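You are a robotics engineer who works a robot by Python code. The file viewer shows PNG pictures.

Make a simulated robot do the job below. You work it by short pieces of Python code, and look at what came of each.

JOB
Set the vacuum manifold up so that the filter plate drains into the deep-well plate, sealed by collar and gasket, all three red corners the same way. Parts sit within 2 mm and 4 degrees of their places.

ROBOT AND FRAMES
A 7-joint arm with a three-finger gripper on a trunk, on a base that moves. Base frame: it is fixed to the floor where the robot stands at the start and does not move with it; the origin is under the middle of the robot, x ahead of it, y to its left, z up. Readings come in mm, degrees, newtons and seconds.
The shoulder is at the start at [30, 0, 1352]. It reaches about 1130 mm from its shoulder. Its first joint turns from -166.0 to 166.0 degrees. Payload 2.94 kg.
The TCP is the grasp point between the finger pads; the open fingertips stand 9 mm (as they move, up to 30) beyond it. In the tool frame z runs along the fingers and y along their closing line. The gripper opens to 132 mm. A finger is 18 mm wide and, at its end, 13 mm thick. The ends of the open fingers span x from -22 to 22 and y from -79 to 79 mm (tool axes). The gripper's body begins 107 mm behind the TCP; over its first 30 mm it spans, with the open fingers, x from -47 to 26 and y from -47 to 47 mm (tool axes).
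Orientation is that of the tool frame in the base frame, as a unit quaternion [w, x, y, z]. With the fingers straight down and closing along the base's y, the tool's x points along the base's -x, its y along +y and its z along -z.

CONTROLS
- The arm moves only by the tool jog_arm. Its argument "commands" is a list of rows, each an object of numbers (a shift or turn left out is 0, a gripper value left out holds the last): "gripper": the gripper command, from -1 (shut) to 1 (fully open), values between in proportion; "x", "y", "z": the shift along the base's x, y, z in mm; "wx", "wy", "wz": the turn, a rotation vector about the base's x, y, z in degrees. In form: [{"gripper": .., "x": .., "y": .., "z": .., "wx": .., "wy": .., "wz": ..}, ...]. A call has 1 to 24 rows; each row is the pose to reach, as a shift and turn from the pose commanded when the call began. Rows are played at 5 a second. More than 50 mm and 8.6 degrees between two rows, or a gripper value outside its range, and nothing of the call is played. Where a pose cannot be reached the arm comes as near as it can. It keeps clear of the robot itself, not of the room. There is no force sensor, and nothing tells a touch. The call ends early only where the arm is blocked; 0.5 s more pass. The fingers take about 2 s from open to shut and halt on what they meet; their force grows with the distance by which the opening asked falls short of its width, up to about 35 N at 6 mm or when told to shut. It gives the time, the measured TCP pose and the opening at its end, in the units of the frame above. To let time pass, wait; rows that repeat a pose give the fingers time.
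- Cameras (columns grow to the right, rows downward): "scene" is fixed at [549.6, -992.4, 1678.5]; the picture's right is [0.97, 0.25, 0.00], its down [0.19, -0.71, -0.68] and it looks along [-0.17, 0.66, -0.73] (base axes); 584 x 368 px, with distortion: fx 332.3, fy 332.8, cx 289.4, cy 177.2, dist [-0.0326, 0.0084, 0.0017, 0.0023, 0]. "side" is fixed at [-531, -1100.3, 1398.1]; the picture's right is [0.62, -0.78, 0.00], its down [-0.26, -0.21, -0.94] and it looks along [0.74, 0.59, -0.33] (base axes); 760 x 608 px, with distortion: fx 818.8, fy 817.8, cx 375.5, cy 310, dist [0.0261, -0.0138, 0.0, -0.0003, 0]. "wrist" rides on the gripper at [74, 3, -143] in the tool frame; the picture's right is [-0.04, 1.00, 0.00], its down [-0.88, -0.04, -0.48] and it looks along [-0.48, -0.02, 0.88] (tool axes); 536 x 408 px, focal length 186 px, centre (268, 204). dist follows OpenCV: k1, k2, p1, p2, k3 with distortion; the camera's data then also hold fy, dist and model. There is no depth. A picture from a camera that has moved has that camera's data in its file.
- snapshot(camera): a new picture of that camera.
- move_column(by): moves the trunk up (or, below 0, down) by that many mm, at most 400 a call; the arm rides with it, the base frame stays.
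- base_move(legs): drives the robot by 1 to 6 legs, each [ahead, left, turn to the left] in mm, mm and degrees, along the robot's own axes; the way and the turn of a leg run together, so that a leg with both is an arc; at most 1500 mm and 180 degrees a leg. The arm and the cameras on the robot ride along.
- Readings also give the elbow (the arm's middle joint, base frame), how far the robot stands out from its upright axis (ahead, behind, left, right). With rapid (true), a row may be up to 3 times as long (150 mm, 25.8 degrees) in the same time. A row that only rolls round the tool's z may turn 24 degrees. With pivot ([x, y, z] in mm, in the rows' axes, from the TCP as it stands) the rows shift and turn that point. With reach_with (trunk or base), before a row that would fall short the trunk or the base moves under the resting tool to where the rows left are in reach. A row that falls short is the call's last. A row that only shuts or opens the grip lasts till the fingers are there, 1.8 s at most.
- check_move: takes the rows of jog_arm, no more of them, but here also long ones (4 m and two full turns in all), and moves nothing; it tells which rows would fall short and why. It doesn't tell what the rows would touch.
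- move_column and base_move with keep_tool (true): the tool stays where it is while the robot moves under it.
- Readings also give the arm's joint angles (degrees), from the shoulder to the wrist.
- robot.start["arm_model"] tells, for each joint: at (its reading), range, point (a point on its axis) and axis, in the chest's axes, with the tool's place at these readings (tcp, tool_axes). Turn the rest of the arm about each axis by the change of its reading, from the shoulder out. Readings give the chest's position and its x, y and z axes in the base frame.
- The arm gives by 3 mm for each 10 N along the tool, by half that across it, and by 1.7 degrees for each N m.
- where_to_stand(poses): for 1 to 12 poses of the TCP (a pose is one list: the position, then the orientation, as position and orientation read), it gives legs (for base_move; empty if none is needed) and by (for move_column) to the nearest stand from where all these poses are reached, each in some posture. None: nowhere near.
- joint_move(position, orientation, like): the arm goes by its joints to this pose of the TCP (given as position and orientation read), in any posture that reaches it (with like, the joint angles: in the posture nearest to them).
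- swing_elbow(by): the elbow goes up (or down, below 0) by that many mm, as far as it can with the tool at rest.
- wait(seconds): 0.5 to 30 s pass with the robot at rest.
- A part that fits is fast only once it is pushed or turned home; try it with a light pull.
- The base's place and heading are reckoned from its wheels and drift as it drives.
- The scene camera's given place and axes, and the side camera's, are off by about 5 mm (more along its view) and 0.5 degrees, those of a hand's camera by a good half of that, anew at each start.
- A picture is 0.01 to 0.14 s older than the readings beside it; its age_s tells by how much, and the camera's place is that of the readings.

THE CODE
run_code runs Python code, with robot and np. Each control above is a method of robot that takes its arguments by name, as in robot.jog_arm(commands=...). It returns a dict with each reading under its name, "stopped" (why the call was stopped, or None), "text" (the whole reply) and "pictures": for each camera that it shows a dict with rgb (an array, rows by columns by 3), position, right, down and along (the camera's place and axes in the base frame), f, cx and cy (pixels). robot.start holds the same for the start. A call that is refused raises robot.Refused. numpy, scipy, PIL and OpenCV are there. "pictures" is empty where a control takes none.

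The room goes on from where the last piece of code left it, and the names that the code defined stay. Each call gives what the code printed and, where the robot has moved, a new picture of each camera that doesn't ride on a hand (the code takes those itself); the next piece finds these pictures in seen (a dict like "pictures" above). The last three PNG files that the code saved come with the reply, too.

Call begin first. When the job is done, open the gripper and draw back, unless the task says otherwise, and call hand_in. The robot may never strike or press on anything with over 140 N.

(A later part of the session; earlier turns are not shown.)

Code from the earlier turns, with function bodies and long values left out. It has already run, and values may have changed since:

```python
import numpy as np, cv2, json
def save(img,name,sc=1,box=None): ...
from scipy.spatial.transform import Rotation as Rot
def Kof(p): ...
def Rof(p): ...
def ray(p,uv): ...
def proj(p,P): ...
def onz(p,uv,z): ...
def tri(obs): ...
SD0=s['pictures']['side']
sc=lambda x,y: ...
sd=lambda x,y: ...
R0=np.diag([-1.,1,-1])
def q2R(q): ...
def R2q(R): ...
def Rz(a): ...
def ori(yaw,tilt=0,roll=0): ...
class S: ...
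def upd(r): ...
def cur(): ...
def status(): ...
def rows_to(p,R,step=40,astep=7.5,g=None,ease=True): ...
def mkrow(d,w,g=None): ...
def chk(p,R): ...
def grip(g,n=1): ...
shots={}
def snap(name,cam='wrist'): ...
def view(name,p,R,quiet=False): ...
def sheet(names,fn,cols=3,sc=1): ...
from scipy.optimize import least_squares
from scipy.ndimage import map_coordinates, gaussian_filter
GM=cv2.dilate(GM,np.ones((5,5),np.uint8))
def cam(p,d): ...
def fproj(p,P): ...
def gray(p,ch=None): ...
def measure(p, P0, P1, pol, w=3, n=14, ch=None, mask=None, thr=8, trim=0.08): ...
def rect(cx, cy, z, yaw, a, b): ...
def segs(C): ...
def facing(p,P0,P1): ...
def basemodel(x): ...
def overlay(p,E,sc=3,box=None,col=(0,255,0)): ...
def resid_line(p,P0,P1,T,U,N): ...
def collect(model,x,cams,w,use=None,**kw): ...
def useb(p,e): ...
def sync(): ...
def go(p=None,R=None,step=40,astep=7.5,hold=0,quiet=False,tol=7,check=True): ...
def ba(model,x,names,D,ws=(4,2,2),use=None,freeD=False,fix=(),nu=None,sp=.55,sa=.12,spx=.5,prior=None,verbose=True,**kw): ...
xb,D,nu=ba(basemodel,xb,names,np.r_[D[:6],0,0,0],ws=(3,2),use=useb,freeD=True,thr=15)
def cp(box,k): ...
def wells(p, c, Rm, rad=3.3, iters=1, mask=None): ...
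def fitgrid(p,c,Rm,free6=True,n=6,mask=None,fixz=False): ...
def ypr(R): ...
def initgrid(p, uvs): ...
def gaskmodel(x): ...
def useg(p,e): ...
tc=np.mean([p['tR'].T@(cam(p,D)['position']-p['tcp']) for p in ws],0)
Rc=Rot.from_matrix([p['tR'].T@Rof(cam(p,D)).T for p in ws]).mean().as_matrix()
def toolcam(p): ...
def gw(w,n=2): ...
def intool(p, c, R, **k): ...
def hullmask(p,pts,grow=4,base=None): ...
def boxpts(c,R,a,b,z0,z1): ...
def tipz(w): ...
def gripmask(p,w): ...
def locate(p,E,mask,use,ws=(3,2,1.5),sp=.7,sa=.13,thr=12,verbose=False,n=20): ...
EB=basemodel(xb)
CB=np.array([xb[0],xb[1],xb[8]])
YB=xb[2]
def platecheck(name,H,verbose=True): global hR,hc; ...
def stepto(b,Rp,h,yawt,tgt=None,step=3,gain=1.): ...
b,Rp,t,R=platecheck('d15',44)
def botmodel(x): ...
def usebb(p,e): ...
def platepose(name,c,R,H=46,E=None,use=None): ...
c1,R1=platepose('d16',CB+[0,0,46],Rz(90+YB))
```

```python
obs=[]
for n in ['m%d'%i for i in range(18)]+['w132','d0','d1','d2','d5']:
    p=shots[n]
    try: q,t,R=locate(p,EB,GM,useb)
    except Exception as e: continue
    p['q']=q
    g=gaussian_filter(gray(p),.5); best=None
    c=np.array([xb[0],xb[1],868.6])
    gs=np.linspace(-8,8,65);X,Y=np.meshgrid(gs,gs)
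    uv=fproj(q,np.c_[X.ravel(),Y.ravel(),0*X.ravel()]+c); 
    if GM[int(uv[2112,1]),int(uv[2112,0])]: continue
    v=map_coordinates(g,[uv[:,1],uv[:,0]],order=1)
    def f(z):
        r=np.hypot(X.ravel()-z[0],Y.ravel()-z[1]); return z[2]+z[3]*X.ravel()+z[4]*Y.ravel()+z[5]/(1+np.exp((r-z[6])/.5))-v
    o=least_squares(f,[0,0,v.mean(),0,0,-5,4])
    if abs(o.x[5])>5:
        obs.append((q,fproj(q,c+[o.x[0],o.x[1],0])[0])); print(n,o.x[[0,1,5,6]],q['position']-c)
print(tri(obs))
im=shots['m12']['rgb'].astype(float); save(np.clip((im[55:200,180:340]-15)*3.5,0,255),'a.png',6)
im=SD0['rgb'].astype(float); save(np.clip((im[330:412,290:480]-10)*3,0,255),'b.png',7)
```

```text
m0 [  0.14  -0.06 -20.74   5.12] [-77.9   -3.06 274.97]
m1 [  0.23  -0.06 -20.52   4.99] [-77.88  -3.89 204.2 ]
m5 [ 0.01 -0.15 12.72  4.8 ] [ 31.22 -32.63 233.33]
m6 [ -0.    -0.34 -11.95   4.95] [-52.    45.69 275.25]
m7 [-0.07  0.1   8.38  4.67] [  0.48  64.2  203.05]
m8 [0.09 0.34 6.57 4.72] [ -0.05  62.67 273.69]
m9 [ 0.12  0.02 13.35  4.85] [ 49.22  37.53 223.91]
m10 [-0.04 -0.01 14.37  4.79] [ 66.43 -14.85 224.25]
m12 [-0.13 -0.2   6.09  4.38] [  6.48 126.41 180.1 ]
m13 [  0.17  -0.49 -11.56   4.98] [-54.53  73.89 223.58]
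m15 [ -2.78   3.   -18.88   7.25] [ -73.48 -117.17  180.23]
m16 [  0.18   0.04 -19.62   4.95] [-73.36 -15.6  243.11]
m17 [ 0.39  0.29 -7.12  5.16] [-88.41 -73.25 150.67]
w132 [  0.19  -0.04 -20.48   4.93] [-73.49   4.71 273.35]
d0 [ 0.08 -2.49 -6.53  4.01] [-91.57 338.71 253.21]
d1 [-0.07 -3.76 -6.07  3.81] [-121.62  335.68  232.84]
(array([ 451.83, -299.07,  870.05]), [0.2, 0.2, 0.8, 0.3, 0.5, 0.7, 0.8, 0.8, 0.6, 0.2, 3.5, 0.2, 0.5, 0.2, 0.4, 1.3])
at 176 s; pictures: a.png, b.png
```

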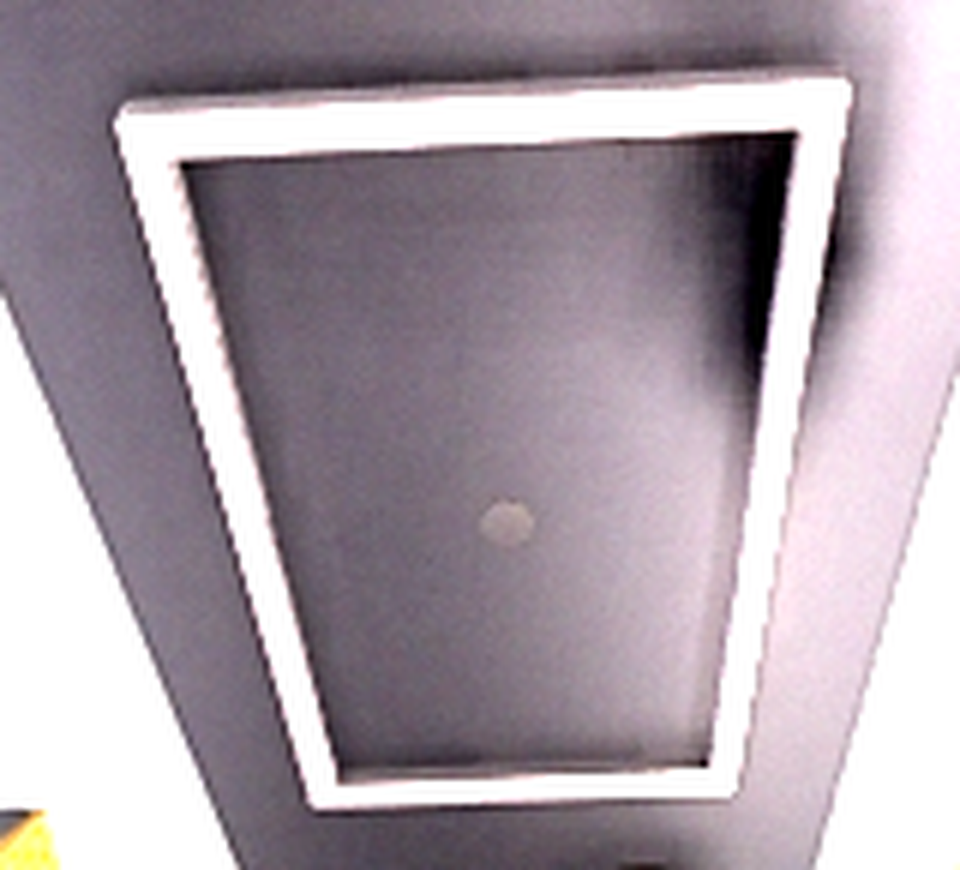

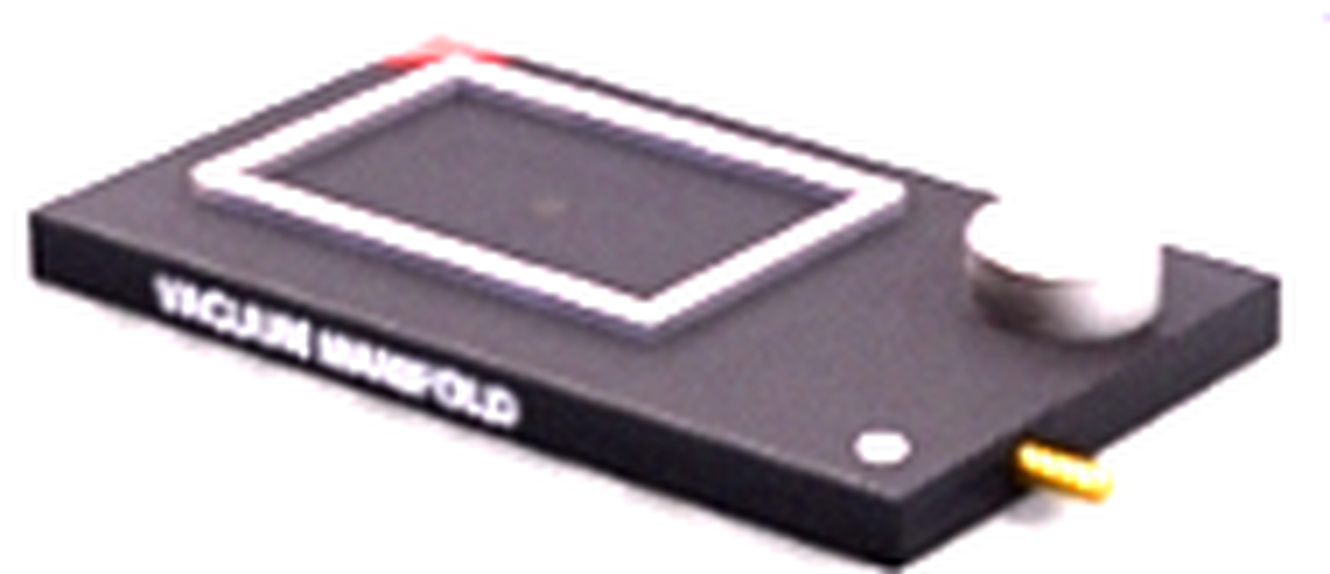

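```python
ZB=869.6; ZT=849.6
def colmodel(x):
    cx,cy,yaw,z,ao,bo,ar,br,zl,al,bl=x
    return [(a,b,0,'o') for a,b in segs(rect(cx,cy,z,yaw,ao,bo))]+[(a,b,-1,'op') for a,b in segs(rect(cx,cy,zl,yaw,al,bl))[:0]]+[(a,b,1*-1*-1*-1*-1,'l',dict()) for a,b in segs(rect(cx,cy,zl,yaw,al,bl))]+[(a,b,1,'r') for a,b in segs(rect(cx,cy,z,yaw,ar,br))]
def usec(p,e):
    f=facing(p,e[0],e[1])
    if e[3]=='r': return f<-25
    return True
xc,_,nu=ba(colmodel,[684.06,177.4,-.4,903.6,119.5,162,90,133,894.5,75.3,115],['c%d'%i for i in range(6)],D,ws=(2,1.5,1.5),use=usec,thr=10)
sheet([overlay(S.ba['cams'][i],colmodel(xc),3,(150,40,390,260)) for i in (1,2,4,5)],'a.png',2,1)
go([560,-100,1020],ori(89.65),quiet=True)
go([684.1,177.4,960],ori(90+xc[2]),hold=1)
```

```text
n 822 med 0.135 
x [683.71 178.43  -0.34 906.59 117.13 159.87  88.7  131.38 897.68  74.83 113.36] 
sd [0.35 0.29 0.07 0.86 0.49 0.65 0.39 0.55 0.9  0.32 0.47] 
D [ 2.21  0.22  2.04  0.14 -0.19 -0.02 -0.38 -0.41  0.  ]
t 181.3 p [682.1 175.9 959.8] ypr [89.76 -0.08  0.08] w 132.1 j [-15.1, 37.7, 26.3, 72.9, 0.1, 43.0, -74.7] chest [7.8, 3.2, 1266.9] stop None
at 181 s; pictures: scene, side, a.png
```

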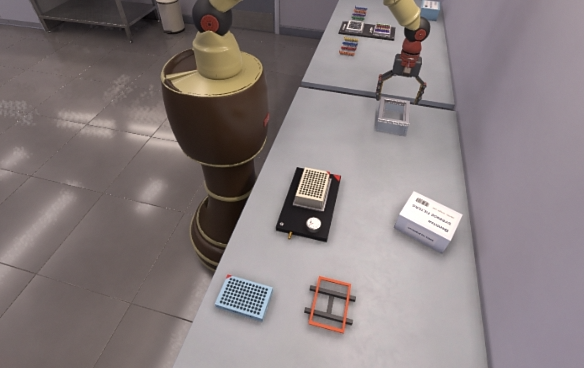

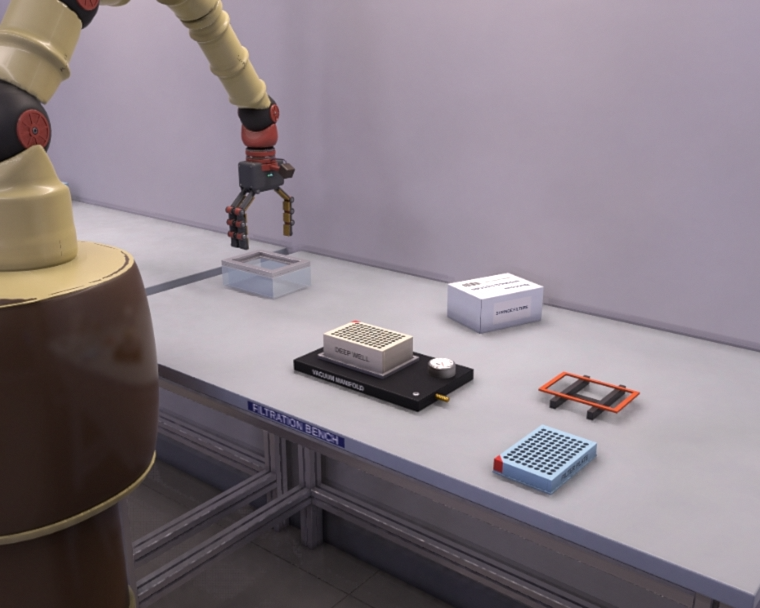

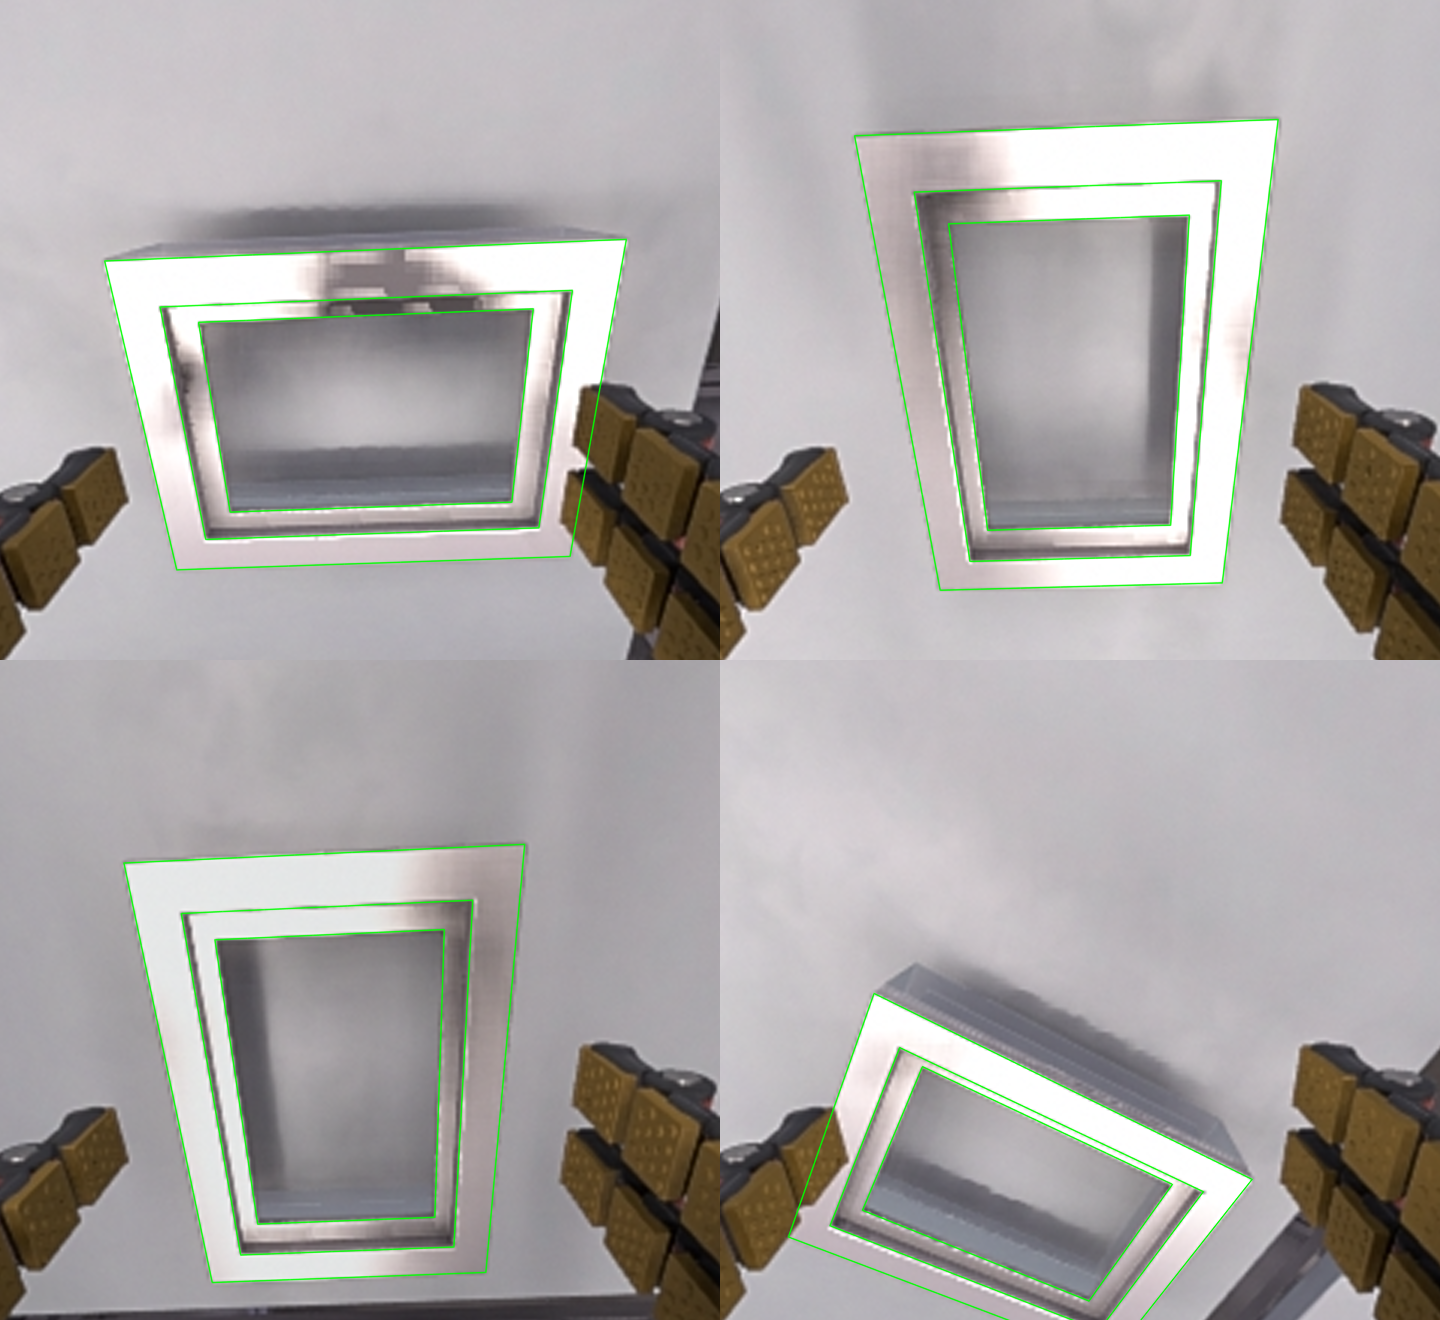

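```python
def fitobj(q,E0,c,R,mask,use,ws=(3,2,1.5),sp=(3,3,3),sa=(.5,.5,2),thr=10,n=20,verbose=False,up=np.array([0,0,1.])):
    # E0: edges in object frame; q: camera in the frame of c,R ; returns refined c,R
    z=np.zeros(6); c=np.array(c,float)
    def lc(z):
        Rn=R@Rot.from_rotvec(z[3:],degrees=True).as_matrix(); cn=c+R@z[:3]
        o=dict(q); o['position']=Rn.T@(q['position']-cn); o['right'],o['down'],o['along']=Rof(q)@Rn; return o,cn,Rn
    for w in ws:
        obs=collect(lambda x:E0,None,[lc(z)[0]],w,use,mask=mask,thr=thr,n=n)
        def f(z):
            o=lc(z)[0]; r=np.concatenate([resid_line(o,E0[ei][0],E0[ei][1],T,U,N) for _,ei,T,U,N in obs])/.5
            r=np.sign(r)*np.sqrt(np.log1p((r/.7)**2))*.7
            return np.r_[r,z/np.r_[sp,sa]]
        z=least_squares(f,z).x
    o,cn,Rn=lc(z)
    if verbose: print('  z',z,[(E0[ei][3],len(T),round(float(np.median(resid_line(o,E0[ei][0],E0[ei][1],T,U,N))),2)) for _,ei,T,U,N in obs])
    return cn,Rn,o
EC0=colmodel(np.r_[0,0,0,0,xc[4:8],xc[8]-xc[3],xc[9:]])
colc=np.array([xc[0],xc[1],xc[3]]); colR=Rz(xc[2])
def colhand(name,c=None,R=None,**k):
    p=snap(name); tp,tR=cur()
    if c is None: c,R=tR.T@(colc-tp),tR.T@colR
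    c,R,o=fitobj(toolcam(p),EC0,c,R,gripmask(p,p['w']),usec,verbose=True,**k); p['o']=o
    print('  collar in tool',c,ypr(Rz(90)@R0@R)); return c,R
go([684.5,179.3,930],hold=2,step=12); c_,R_=colhand('c6')
d=cur()[1]@c_; go(S.cp+[d[0],d[1],0],hold=2); c_,R_=colhand('c7')
save(overlay(shots['c7']['o'],EC0,2.5),'a.png')
```

```text
t 182.4 p [684.5 179.1 929.1] ypr [89.76 -0.08  0.08] w 132.1 j [-15.2, 40.4, 26.9, 71.5, 0.1, 41.1, -74.6] chest [8.3, 3.3, 1266.9] stop None
  z [ 0.01  0.85 -0.68 -0.07 -0.12  0.02] [('o', 16, 0.19), ('o', 12, 1.15), ('o', 20, -0.15), ('o', 20, -0.02), ('l', 20, -0.06), ('l', 17, 0.06), ('l', 20, 0.11), ('l', 20, -0.07), ('r', 20, -0.09), ('r', 20, -0.04), ('r', 20, 0.12)]
  collar in tool [-0.15  0.74 23.19] [-0.08 -0.2  -0.15]
t 183.1 p [682.8 177.8 929.8] ypr [89.76 -0.08  0.08] w 132.1 j [-15.2, 40.3, 26.9, 71.6, 0.1, 41.0, -74.5] chest [8.0, 3.3, 1266.9] stop None
  z [-0.6  -0.87 -0.32 -0.09 -0.02  0.01] [('o', 18, 0.22), ('o', 12, 1.19), ('o', 20, -0.07), ('o', 20, -0.03), ('l', 20, -0.1), ('l', 17, -0.02), ('l', 20, 0.06), ('l', 20, -0.02), ('r', 20, -0.14), ('r', 20, -0.04), ('r', 20, 0.1)]
  collar in tool [ 0.27 -0.33 23.53] [-0.09 -0.1  -0.17]
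at 183 s; pictures: scene, side, a.png
```

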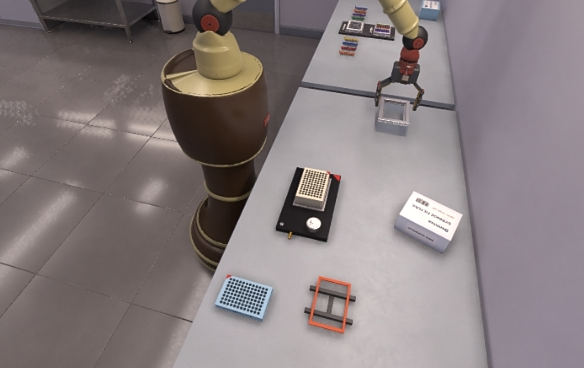

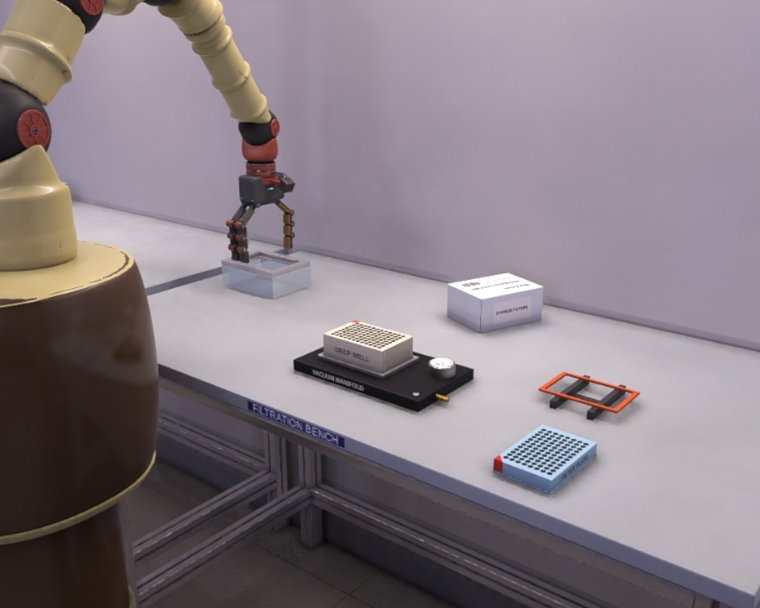

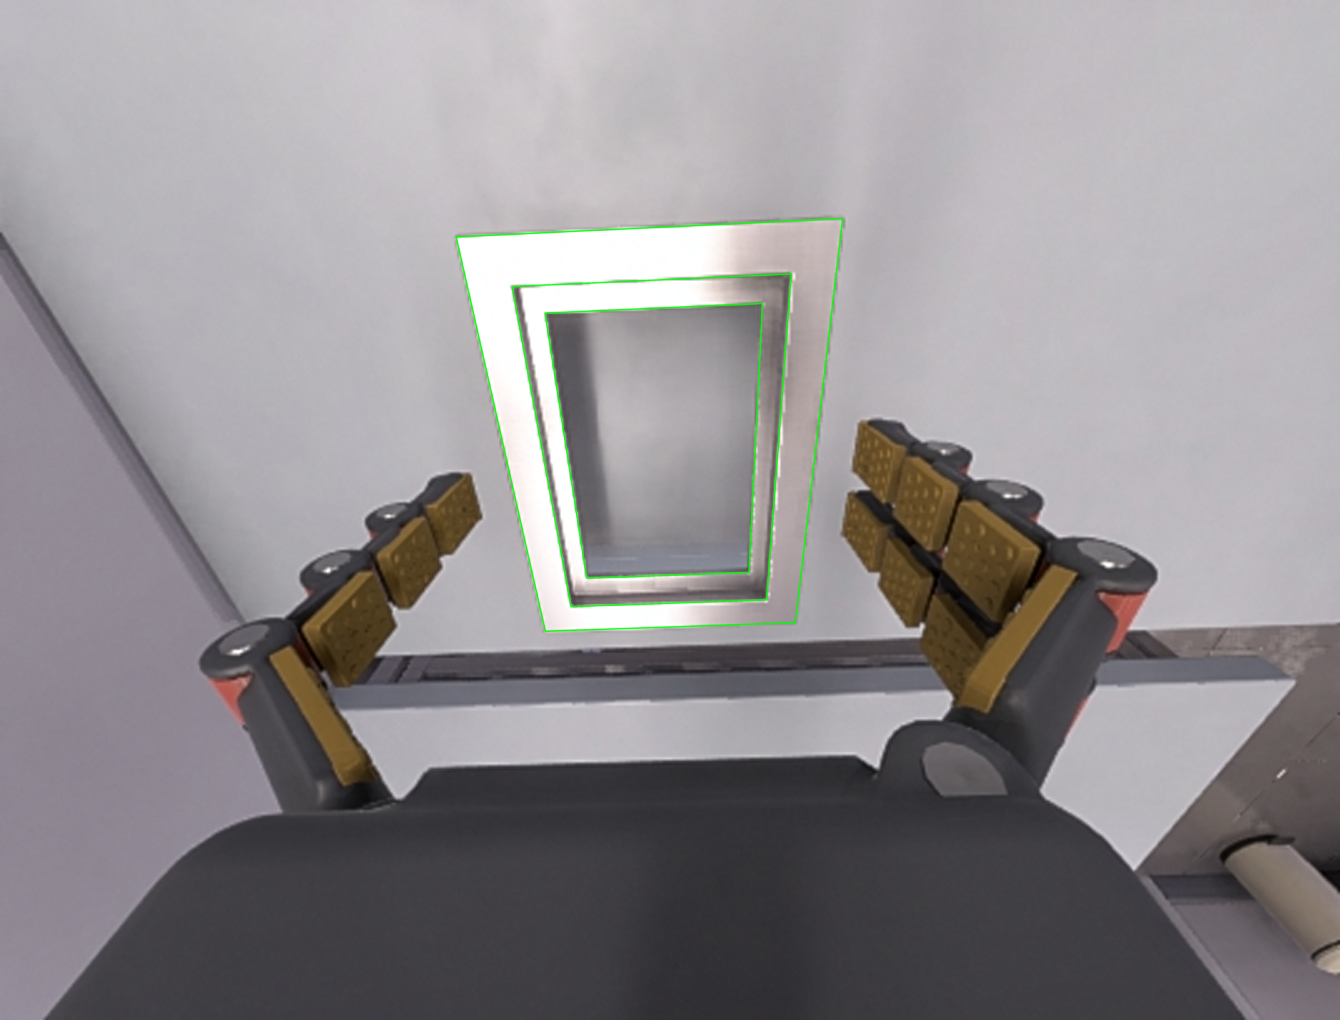

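```python
go(S.cp+[0,0,-30],step=8,hold=2); c_,R_=colhand('c8')
gw(122,1); gw(108,3); cc0,cR0=colhand('c9',c_,R_)
go(S.cp+[0,0,12],step=4,hold=2); cc,cR=colhand('c10',cc0,cR0)
go(S.cp+[0,0,80],step=15,hold=2); cc,cR=colhand('c11',cc,cR)
save(overlay(shots['c11']['o'],EC0,2.5),'a.png')
save(snap('s','side')['rgb'],'b.png',6,(190,160,340,300))
```

```text
t 184.4 p [682.5 177.9 900.3] ypr [89.76 -0.08  0.08] w 132.1 j [-15.2, 42.8, 27.6, 70.3, 0.1, 39.0, -74.6] chest [8.2, 3.4, 1266.9] stop None
  z [-0.69 -0.31  0.27 -0.17  0.08  0.02] [('o', 4, 0.48), ('o', 9, 0.12), ('o', 20, -0.07), ('o', 15, -0.04), ('l', 20, -0.19), ('l', 19, 0.02), ('l', 20, 0.04), ('l', 20, 0.12), ('r', 20, -0.1), ('r', 20, 0.2), ('r', 20, 0.12)]
  collar in tool [-0.23 -0.51 -6.56] [-0.08 -0.01 -0.25]
t 185.2 p [682.1 178.  900.5] ypr [89.76  0.    0.16] w 122.2 j [-15.2, 42.8, 27.6, 70.4, 0.0, 39.1, -74.5] chest [8.2, 3.3, 1266.9] stop None
t 186.6 p [682.9 178.  900.7] ypr [89.76  0.    0.16] w 117.5 j [-15.2, 42.8, 27.6, 70.3, 0.0, 39.2, -74.5] chest [8.0, 3.3, 1266.9] stop None
  z [-0.51  0.08 -0.67  0.09 -0.07  0.04] [('o', 8, 0.32), ('o', 8, 0.1), ('o', 20, -0.17), ('o', 14, -0.12), ('l', 20, -0.2), ('l', 19, -0.01), ('l', 20, 0.16), ('l', 20, 0.12), ('r', 20, -0.1), ('r', 20, 0.13), ('r', 19, 0.14)]
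  collar in tool [-0.31 -0.   -5.89] [-0.04 -0.07 -0.15]
t 188.0 p [683.1 178.2 913.6] ypr [89.76  0.16  0.32] w 117.5 j [-15.3, 41.7, 27.3, 70.9, -0.1, 40.0, -74.4] chest [9.0, 3.4, 1266.2] stop None
  z [-0.   -0.02  0.07  0.15  0.09  0.01] [('o', 20, 0.47), ('o', 9, 0.61), ('o', 20, -0.14), ('o', 14, -0.11), ('l', 20, -0.3), ('l', 20, 0.01), ('l', 20, 0.17), ('l', 20, 0.12), ('r', 20, -0.23), ('r', 20, 0.08), ('r', 19, 0.14)]
  collar in tool [-0.29  0.   -5.96] [-0.04  0.02 -0.01]
t 189.9 p [684.1 179.6 992.8] ypr [89.76  0.16  0.32] w 117.5 j [-15.3, 35.3, 25.3, 73.5, 0.0, 45.8, -74.4] chest [9.0, 3.3, 1266.2] stop None
  z [ 0.    0.01  0.04 -0.11 -0.05 -0.06] [('o', 18, 0.29), ('o', 10, 0.84), ('o', 20, -0.21), ('o', 14, -0.15), ('l', 20, -0.34), ('l', 19, 0.13), ('l', 19, 0.2), ('l', 20, 0.15), ('r', 20, -0.2), ('r', 20, 0.09), ('r', 19, 0.12)]
  collar in tool [-0.3 -0.  -6. ] [-0.09 -0.03 -0.12]
at 190 s; pictures: scene, side, a.png, b.png
```

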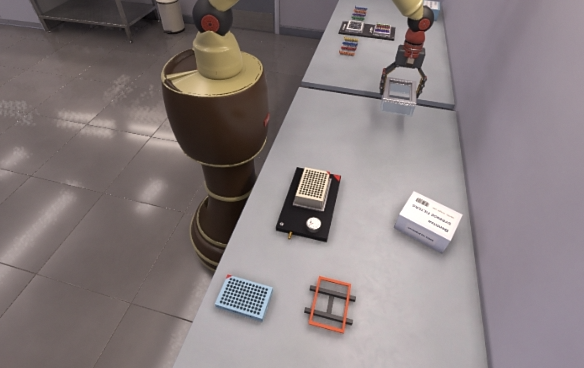

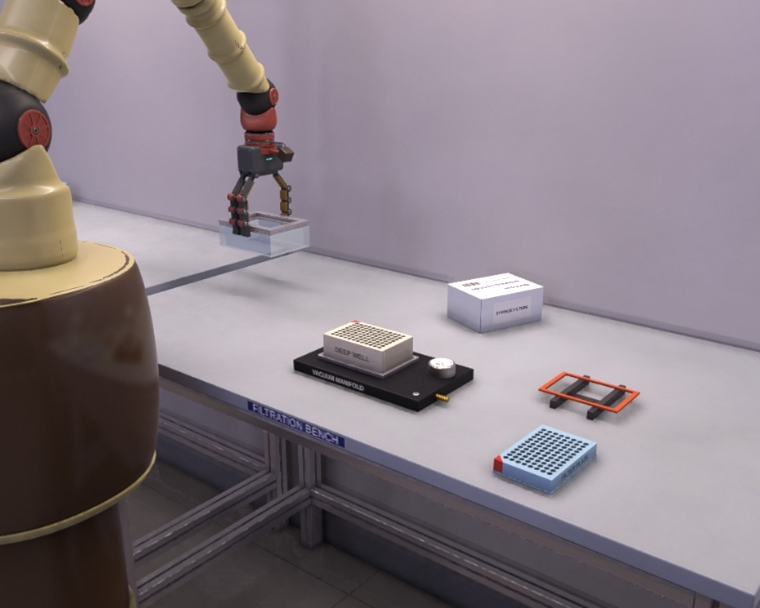

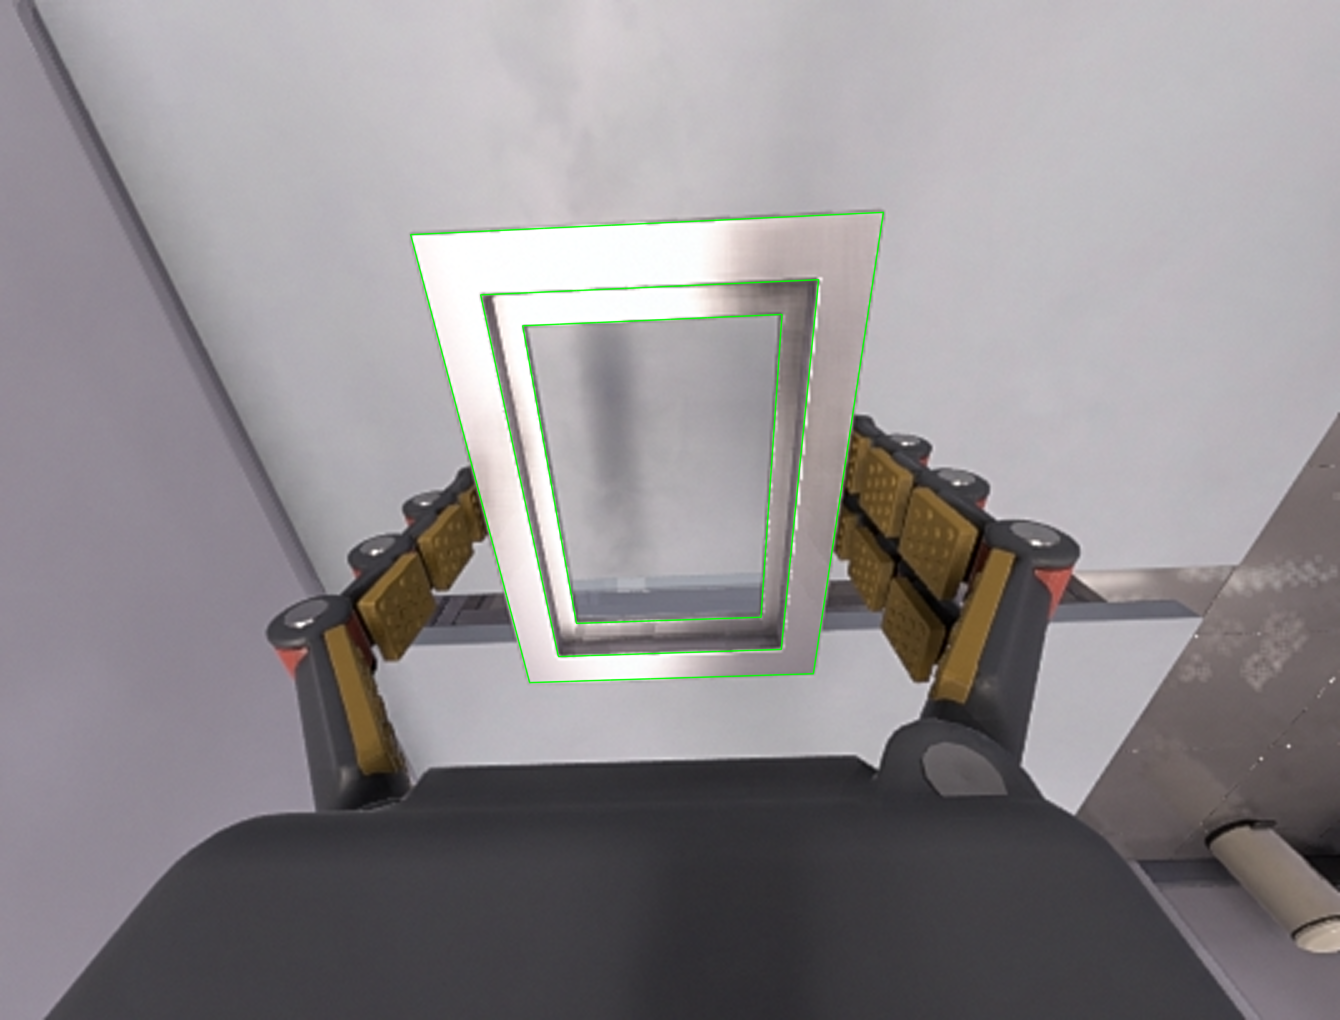

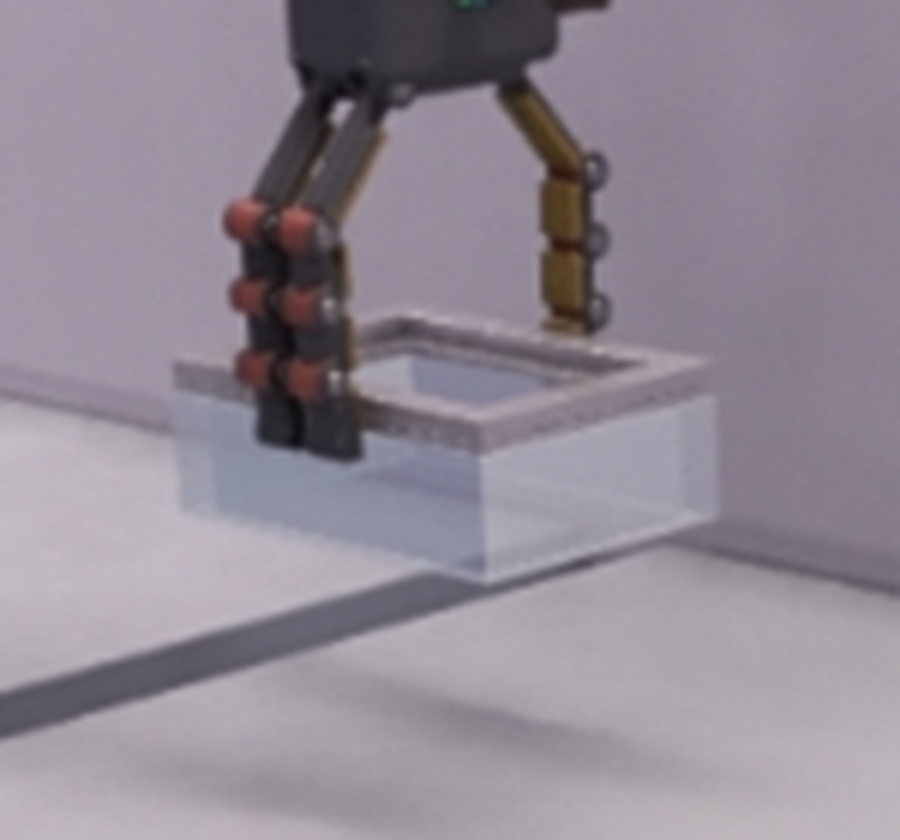

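```python
DWc,DWR=c1.copy(),Rz(89.74); HC=57.
CB2=np.array([CB[0],CB[1],ZB])
def colcheck(name,show=False):
    global cc,cR
    cc,cR=colhand(name,cc,cR); p=shots[name]; tq=toolcam(p)
    m=hullmask(tq,boxpts(cc,cR,118,161,0,-HC),2,gripmask(p,p['w'])); p['mask']=m
    q,t,R=locate(p,EB,m,useb,verbose=True); p['q']=q
    Rp=R@cR; b=t+R@cc+Rp@[0,0,-HC]
    print('  by base : bottom rel',b-CB2,'ypr',ypr(Rp),'tcp',t)
    hole=np.zeros((408,536),np.uint8); cv2.fillConvexPoly(hole,np.round(fproj(tq,boxpts(cc,cR,74,112,-10,-10)[[0,2,6,4]])).astype(np.int32),1)
    hole=cv2.erode(hole,np.ones((11,11),np.uint8))
    c2,R2,k,e=fitgrid(tq,R.T@(DWc-t),R.T@DWR,True,mask=1-hole)
    Rw=DWR@R2.T; tw=DWc-Rw@c2; Rp2=Rw@cR; b2=tw+Rw@cc+Rp2@[0,0,-HC]
    print('  by wells: bottom rel',b2-CB2,'ypr',ypr(Rp2),'tcp',tw,k,e)
    return (b+b2)/2,Rp
go([452.5,-298.5,995],ori(89.65),step=25,hold=1)
go([452.5,-298.5,972],ori(89.65),step=8,hold=2)
b,Rp=colcheck('c12')
save(overlay(shots['c12']['q'],EB,2.5),'a.png')
```

```text
t 195.4 p [ 453.3 -299.5  994.6] ypr [89.76  0.    0.32] w 117.5 j [35.3, 15.4, 35.1, 97.2, -0.2, 32.2, -124.9] chest [6.4, -2.0, 1266.8] stop None
t 196.5 p [ 451.3 -300.5  972.8] ypr [89.76 -0.08  0.24] w 117.5 j [35.4, 17.3, 36.2, 96.6, -0.2, 29.8, -125.0] chest [6.4, -2.2, 1266.8] stop None
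  z [ 0.12 -0.15 -0.21  0.14 -0.09  0.  ] [('o', 19, 0.54), ('o', 10, 0.72), ('o', 20, 0.72), ('o', 14, 0.03), ('l', 20, -0.07), ('l', 16, -0.89), ('l', 19, -0.36), ('l', 20, -0.02), ('r', 20, -0.14), ('r', 20, -0.03), ('r', 18, -0.11)]
  collar in tool [-0.15 -0.12 -5.8 ] [-0.09 -0.12  0.03]
  v [ 0.14 -0.19  0.33  0.01 -0.02 -0.01] [('bt', 5, 0.08), ('bt', 5, 0.08)]
  by base : bottom rel [ 0.31  2.05 52.1 ] ypr [-0.41  0.09  0.1 ] tcp [ 452.47 -297.39  972.9 ]
  by wells: bottom rel [ 0.25  0.2  51.56] ypr [-0.38  0.12  0.12] tcp [ 452.43 -299.26  972.36] 88 0.08113756121860778
at 197 s; pictures: scene, side, a.png
```

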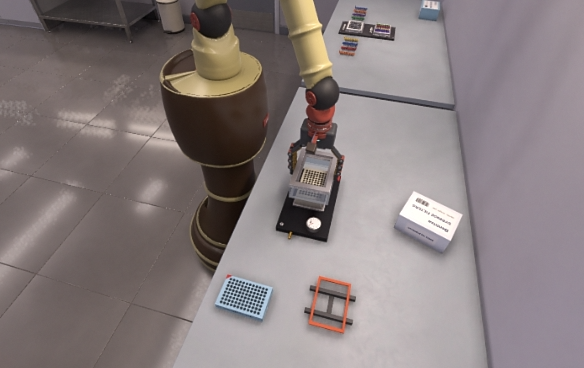

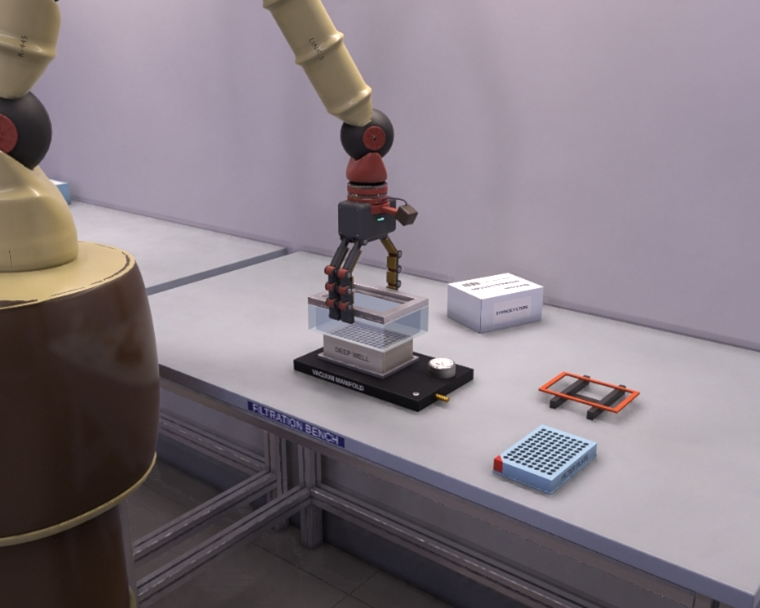

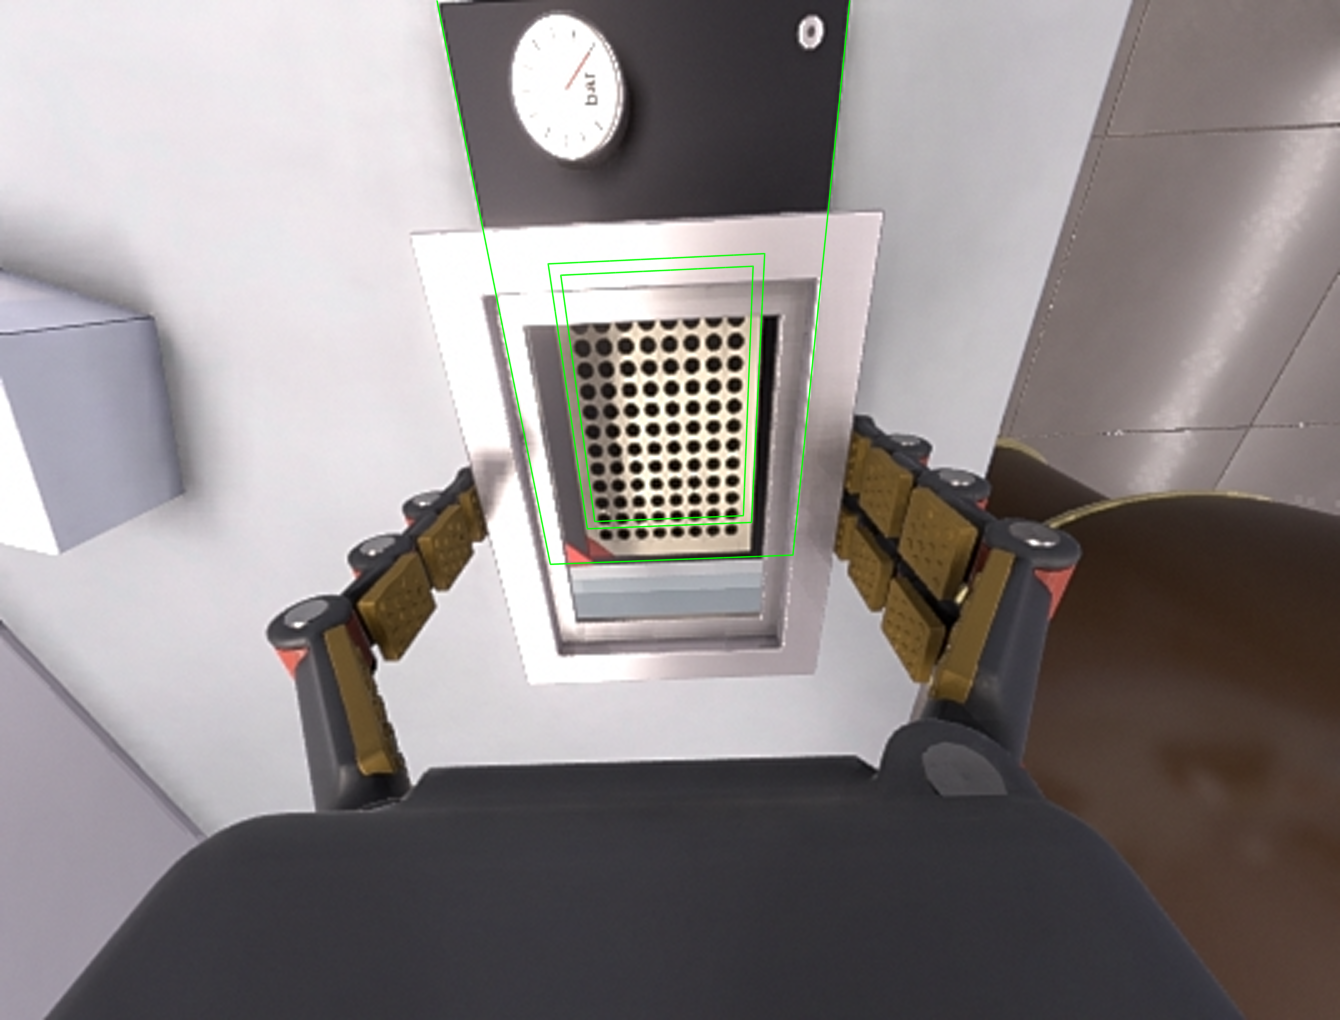

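```python
ccA,cRA=np.array([-.25,-.03,-5.92]),cR0.copy()
def colcheck(name):
    cc,cR=colhand(name,ccA,cRA,ws=(2,1.5)); p=shots[name]; tq=toolcam(p)
    q=cam(p,D); R=Rof(q).T@Rc.T; t=q['position']-R@tc
    hole=np.zeros((408,536),np.uint8); cv2.fillConvexPoly(hole,np.round(fproj(tq,boxpts(cc,cR,74,112,-10,-10)[[0,2,6,4]])).astype(np.int32),1)
    hole=cv2.erode(hole,np.ones((11,11),np.uint8))
    c2,R2,k,e=fitgrid(tq,R.T@(DWc-t),R.T@DWR,True,mask=1-hole)
    Rw=DWR@R2.T; tw=DWc-Rw@c2; Rp2=Rw@cRA; b2=tw+Rw@ccA+Rp2@[0,0,-HC]
    print('  by wells: bottom rel',b2-CB2,'ypr',ypr(Rp2),'tcp',tw,'read',t,k,round(e,3),'cmd',S.cp)
    return b2,Rp2
b,Rp=colcheck('c12')
stepto(b,Rp,30,YB,CB2,step=5); b,Rp=colcheck('c13')
stepto(b,Rp,9,YB,CB2,step=4,gain=.7); b,Rp=colcheck('c14')
save(snap('s','side')['rgb'],'b.png',7,(285,280,455,400))
```

```text
z [ 0.13 -0.09 -0.11  0.17 -0.02 -0.05] [('o', 19, 0.46), ('o', 10, 0.74), ('o', 20, 0.67), ('o', 14, -0.04), ('l', 20, -0.09), ('l', 16, -0.86), ('l', 19, -0.33), ('l', 20, -0.01), ('r', 20, -0.14), ('r', 20, 0.01), ('r', 18, -0.0)]
  collar in tool [-0.16 -0.16 -5.81] [-0.09 -0.1   0.02]
  by wells: bottom rel [ 0.11  0.12 51.69] ypr [-0.32  0.17 -0.07] tcp [ 452.43 -299.26  972.37] read [ 452.68 -297.42  973.26] 88 0.081 cmd [ 452.5 -298.5  972. ]
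t 198.8 p [ 452.  -300.   951.8] ypr [89.76 -0.08  0.24] w 117.5 j [35.5, 20.0, 37.2, 95.6, -0.2, 27.2, -125.0] chest [5.5, -2.5, 1272.6] stop None
  z [ 0.14 -0.09 -0.16  0.2  -0.02 -0.02] [('o', 19, 0.54), ('o', 10, 0.78), ('o', 20, 0.97), ('o', 14, -0.04), ('l', 20, -0.11), ('l', 17, -0.69), ('l', 20, -0.37), ('l', 20, -0.02), ('r', 20, -0.16), ('r', 20, 0.04), ('r', 18, 0.02)]
  collar in tool [-0.16 -0.17 -5.76] [-0.06 -0.09  0.04]
  by wells: bottom rel [-0.01  0.06 29.48] ypr [-0.3   0.3   0.04] tcp [ 452.43 -299.41  950.16] read [ 452.14 -299.62  951.26] 88 0.112 cmd [ 452.39 -298.62  950.31]
t 201.0 p [ 452.3 -301.1  930.9] ypr [89.76 -0.08  0.24] w 117.5 j [35.4, 22.0, 38.1, 94.6, -0.2, 25.3, -124.9] chest [5.7, -2.6, 1272.6] stop None
  z [ 0.   -0.31  0.12  0.19  0.04 -0.  ] [('o', 19, 0.51), ('o', 10, 0.45), ('o', 20, 0.18), ('o', 14, 0.03), ('l', 20, -0.07), ('l', 17, -0.01), ('l', 20, -0.24), ('l', 20, -0.09), ('r', 20, -0.22), ('r', 20, -0.22), ('r', 18, 0.01)]
  collar in tool [ 0.06 -0.03 -6.04] [-0.05 -0.03  0.04]
  by wells: bottom rel [0.17 0.53 9.04] ypr [-0.3   0.43 -0.02] tcp [ 452.73 -298.9   929.72] read [ 453.98 -297.76  930.98] 96 0.198 cmd [ 452.4  -298.66  929.83]
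at 201 s; pictures: scene, side, b.png
```

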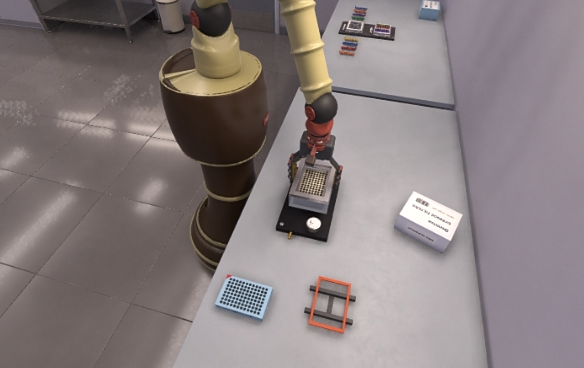

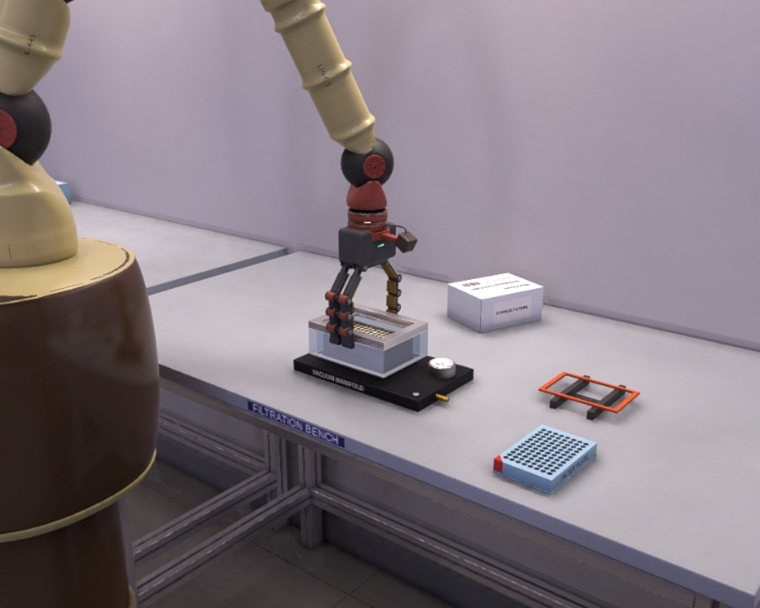

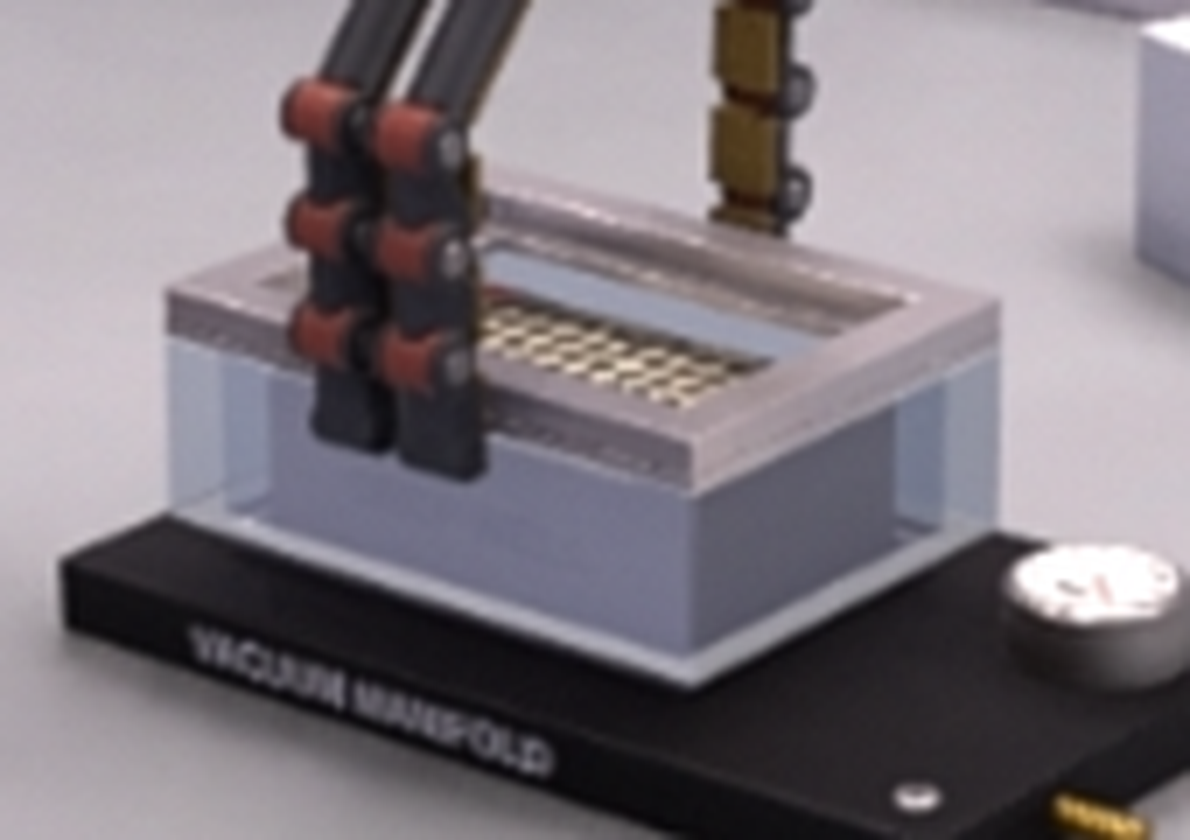

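```python
stepto(b,Rp,3.5,YB,CB2,step=2,gain=.5); b,Rp=colcheck('c15')
if b[2]-ZB<4.6:
    stepto(b,Rp,0.3,YB,CB2,step=1.5,gain=.5); b,Rp=colcheck('c16')
    go(S.cp+[0,0,-1.5],hold=2); b,Rp=colcheck('c17')
save(shots['c17']['rgb'],'a.png',4,(140,60,380,290))
```

```text
t 202.6 p [ 452.1 -299.7  925.6] ypr [89.76 -0.08  0.24] w 117.5 j [35.4, 22.5, 38.3, 94.3, -0.2, 24.8, -124.9] chest [5.6, -2.6, 1272.6] stop None
  z [-0.01 -0.29  0.12  0.18  0.04 -0.01] [('o', 19, 0.41), ('o', 10, 0.43), ('o', 20, 0.16), ('o', 14, 0.05), ('l', 20, -0.07), ('l', 17, 0.01), ('l', 20, -0.28), ('l', 20, -0.05), ('r', 20, -0.22), ('r', 20, -0.23), ('r', 18, -0.01)]
  collar in tool [ 0.04 -0.02 -6.04] [-0.05 -0.03  0.02]
  by wells: bottom rel [-0.21  0.74  3.68] ypr [-0.31  0.4   0.04] tcp [ 452.32 -298.73  924.36] read [ 452.82 -299.82  925.81] 96 0.189 cmd [ 452.31 -298.92  924.29]
t 204.2 p [ 451.5 -299.5  921.7] ypr [89.76 -0.08  0.24] w 117.5 j [35.5, 22.8, 38.4, 94.1, -0.2, 24.5, -125.0] chest [5.6, -2.6, 1272.6] stop None
  z [ 0.03 -0.34  0.15  0.21  0.12  0.01] [('o', 19, 0.4), ('o', 10, 0.45), ('o', 20, 0.05), ('o', 14, -0.02), ('l', 20, -0.05), ('l', 15, 0.05), ('l', 19, -0.15), ('l', 20, 0.01), ('r', 20, -0.24), ('r', 20, -0.22), ('r', 18, 0.02)]
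  collar in tool [ 0.09 -0.06 -6.07] [-0.04  0.05  0.05]
  by wells: bottom rel [-0.47  0.02  0.6 ] ypr [-0.32  0.35 -0.04] tcp [ 452.02 -299.38  921.28] read [ 452.65 -298.83  920.76] 96 0.144 cmd [ 452.42 -299.29  920.92]
t 205.5 p [ 452.  -299.9  922. ] ypr [89.68  0.08  0.24] w 117.5 j [35.5, 23.0, 38.4, 93.9, -0.3, 24.5, -124.8] chest [4.5, -1.2, 1272.9] stop None
  z [ 0.03 -0.29  0.18  0.12  0.12  0.02] [('o', 19, 0.38), ('o', 10, 0.44), ('o', 20, -0.0), ('o', 14, -0.01), ('l', 20, -0.06), ('l', 16, 0.08), ('l', 20, -0.15), ('l', 20, 0.05), ('r', 20, -0.24), ('r', 20, -0.21), ('r', 18, 0.01)]
  collar in tool [ 0.04 -0.06 -6.1 ] [-0.02  0.05 -0.04]
  by wells: bottom rel [ 0.28 -0.51  0.24] ypr [-0.33  0.18 -0.19] tcp [ 452.62 -299.78  920.92] read [ 453.38 -299.12  920.27] 96 0.109 cmd [ 452.42 -299.29  919.42]
at 206 s; pictures: scene, side, a.png
```

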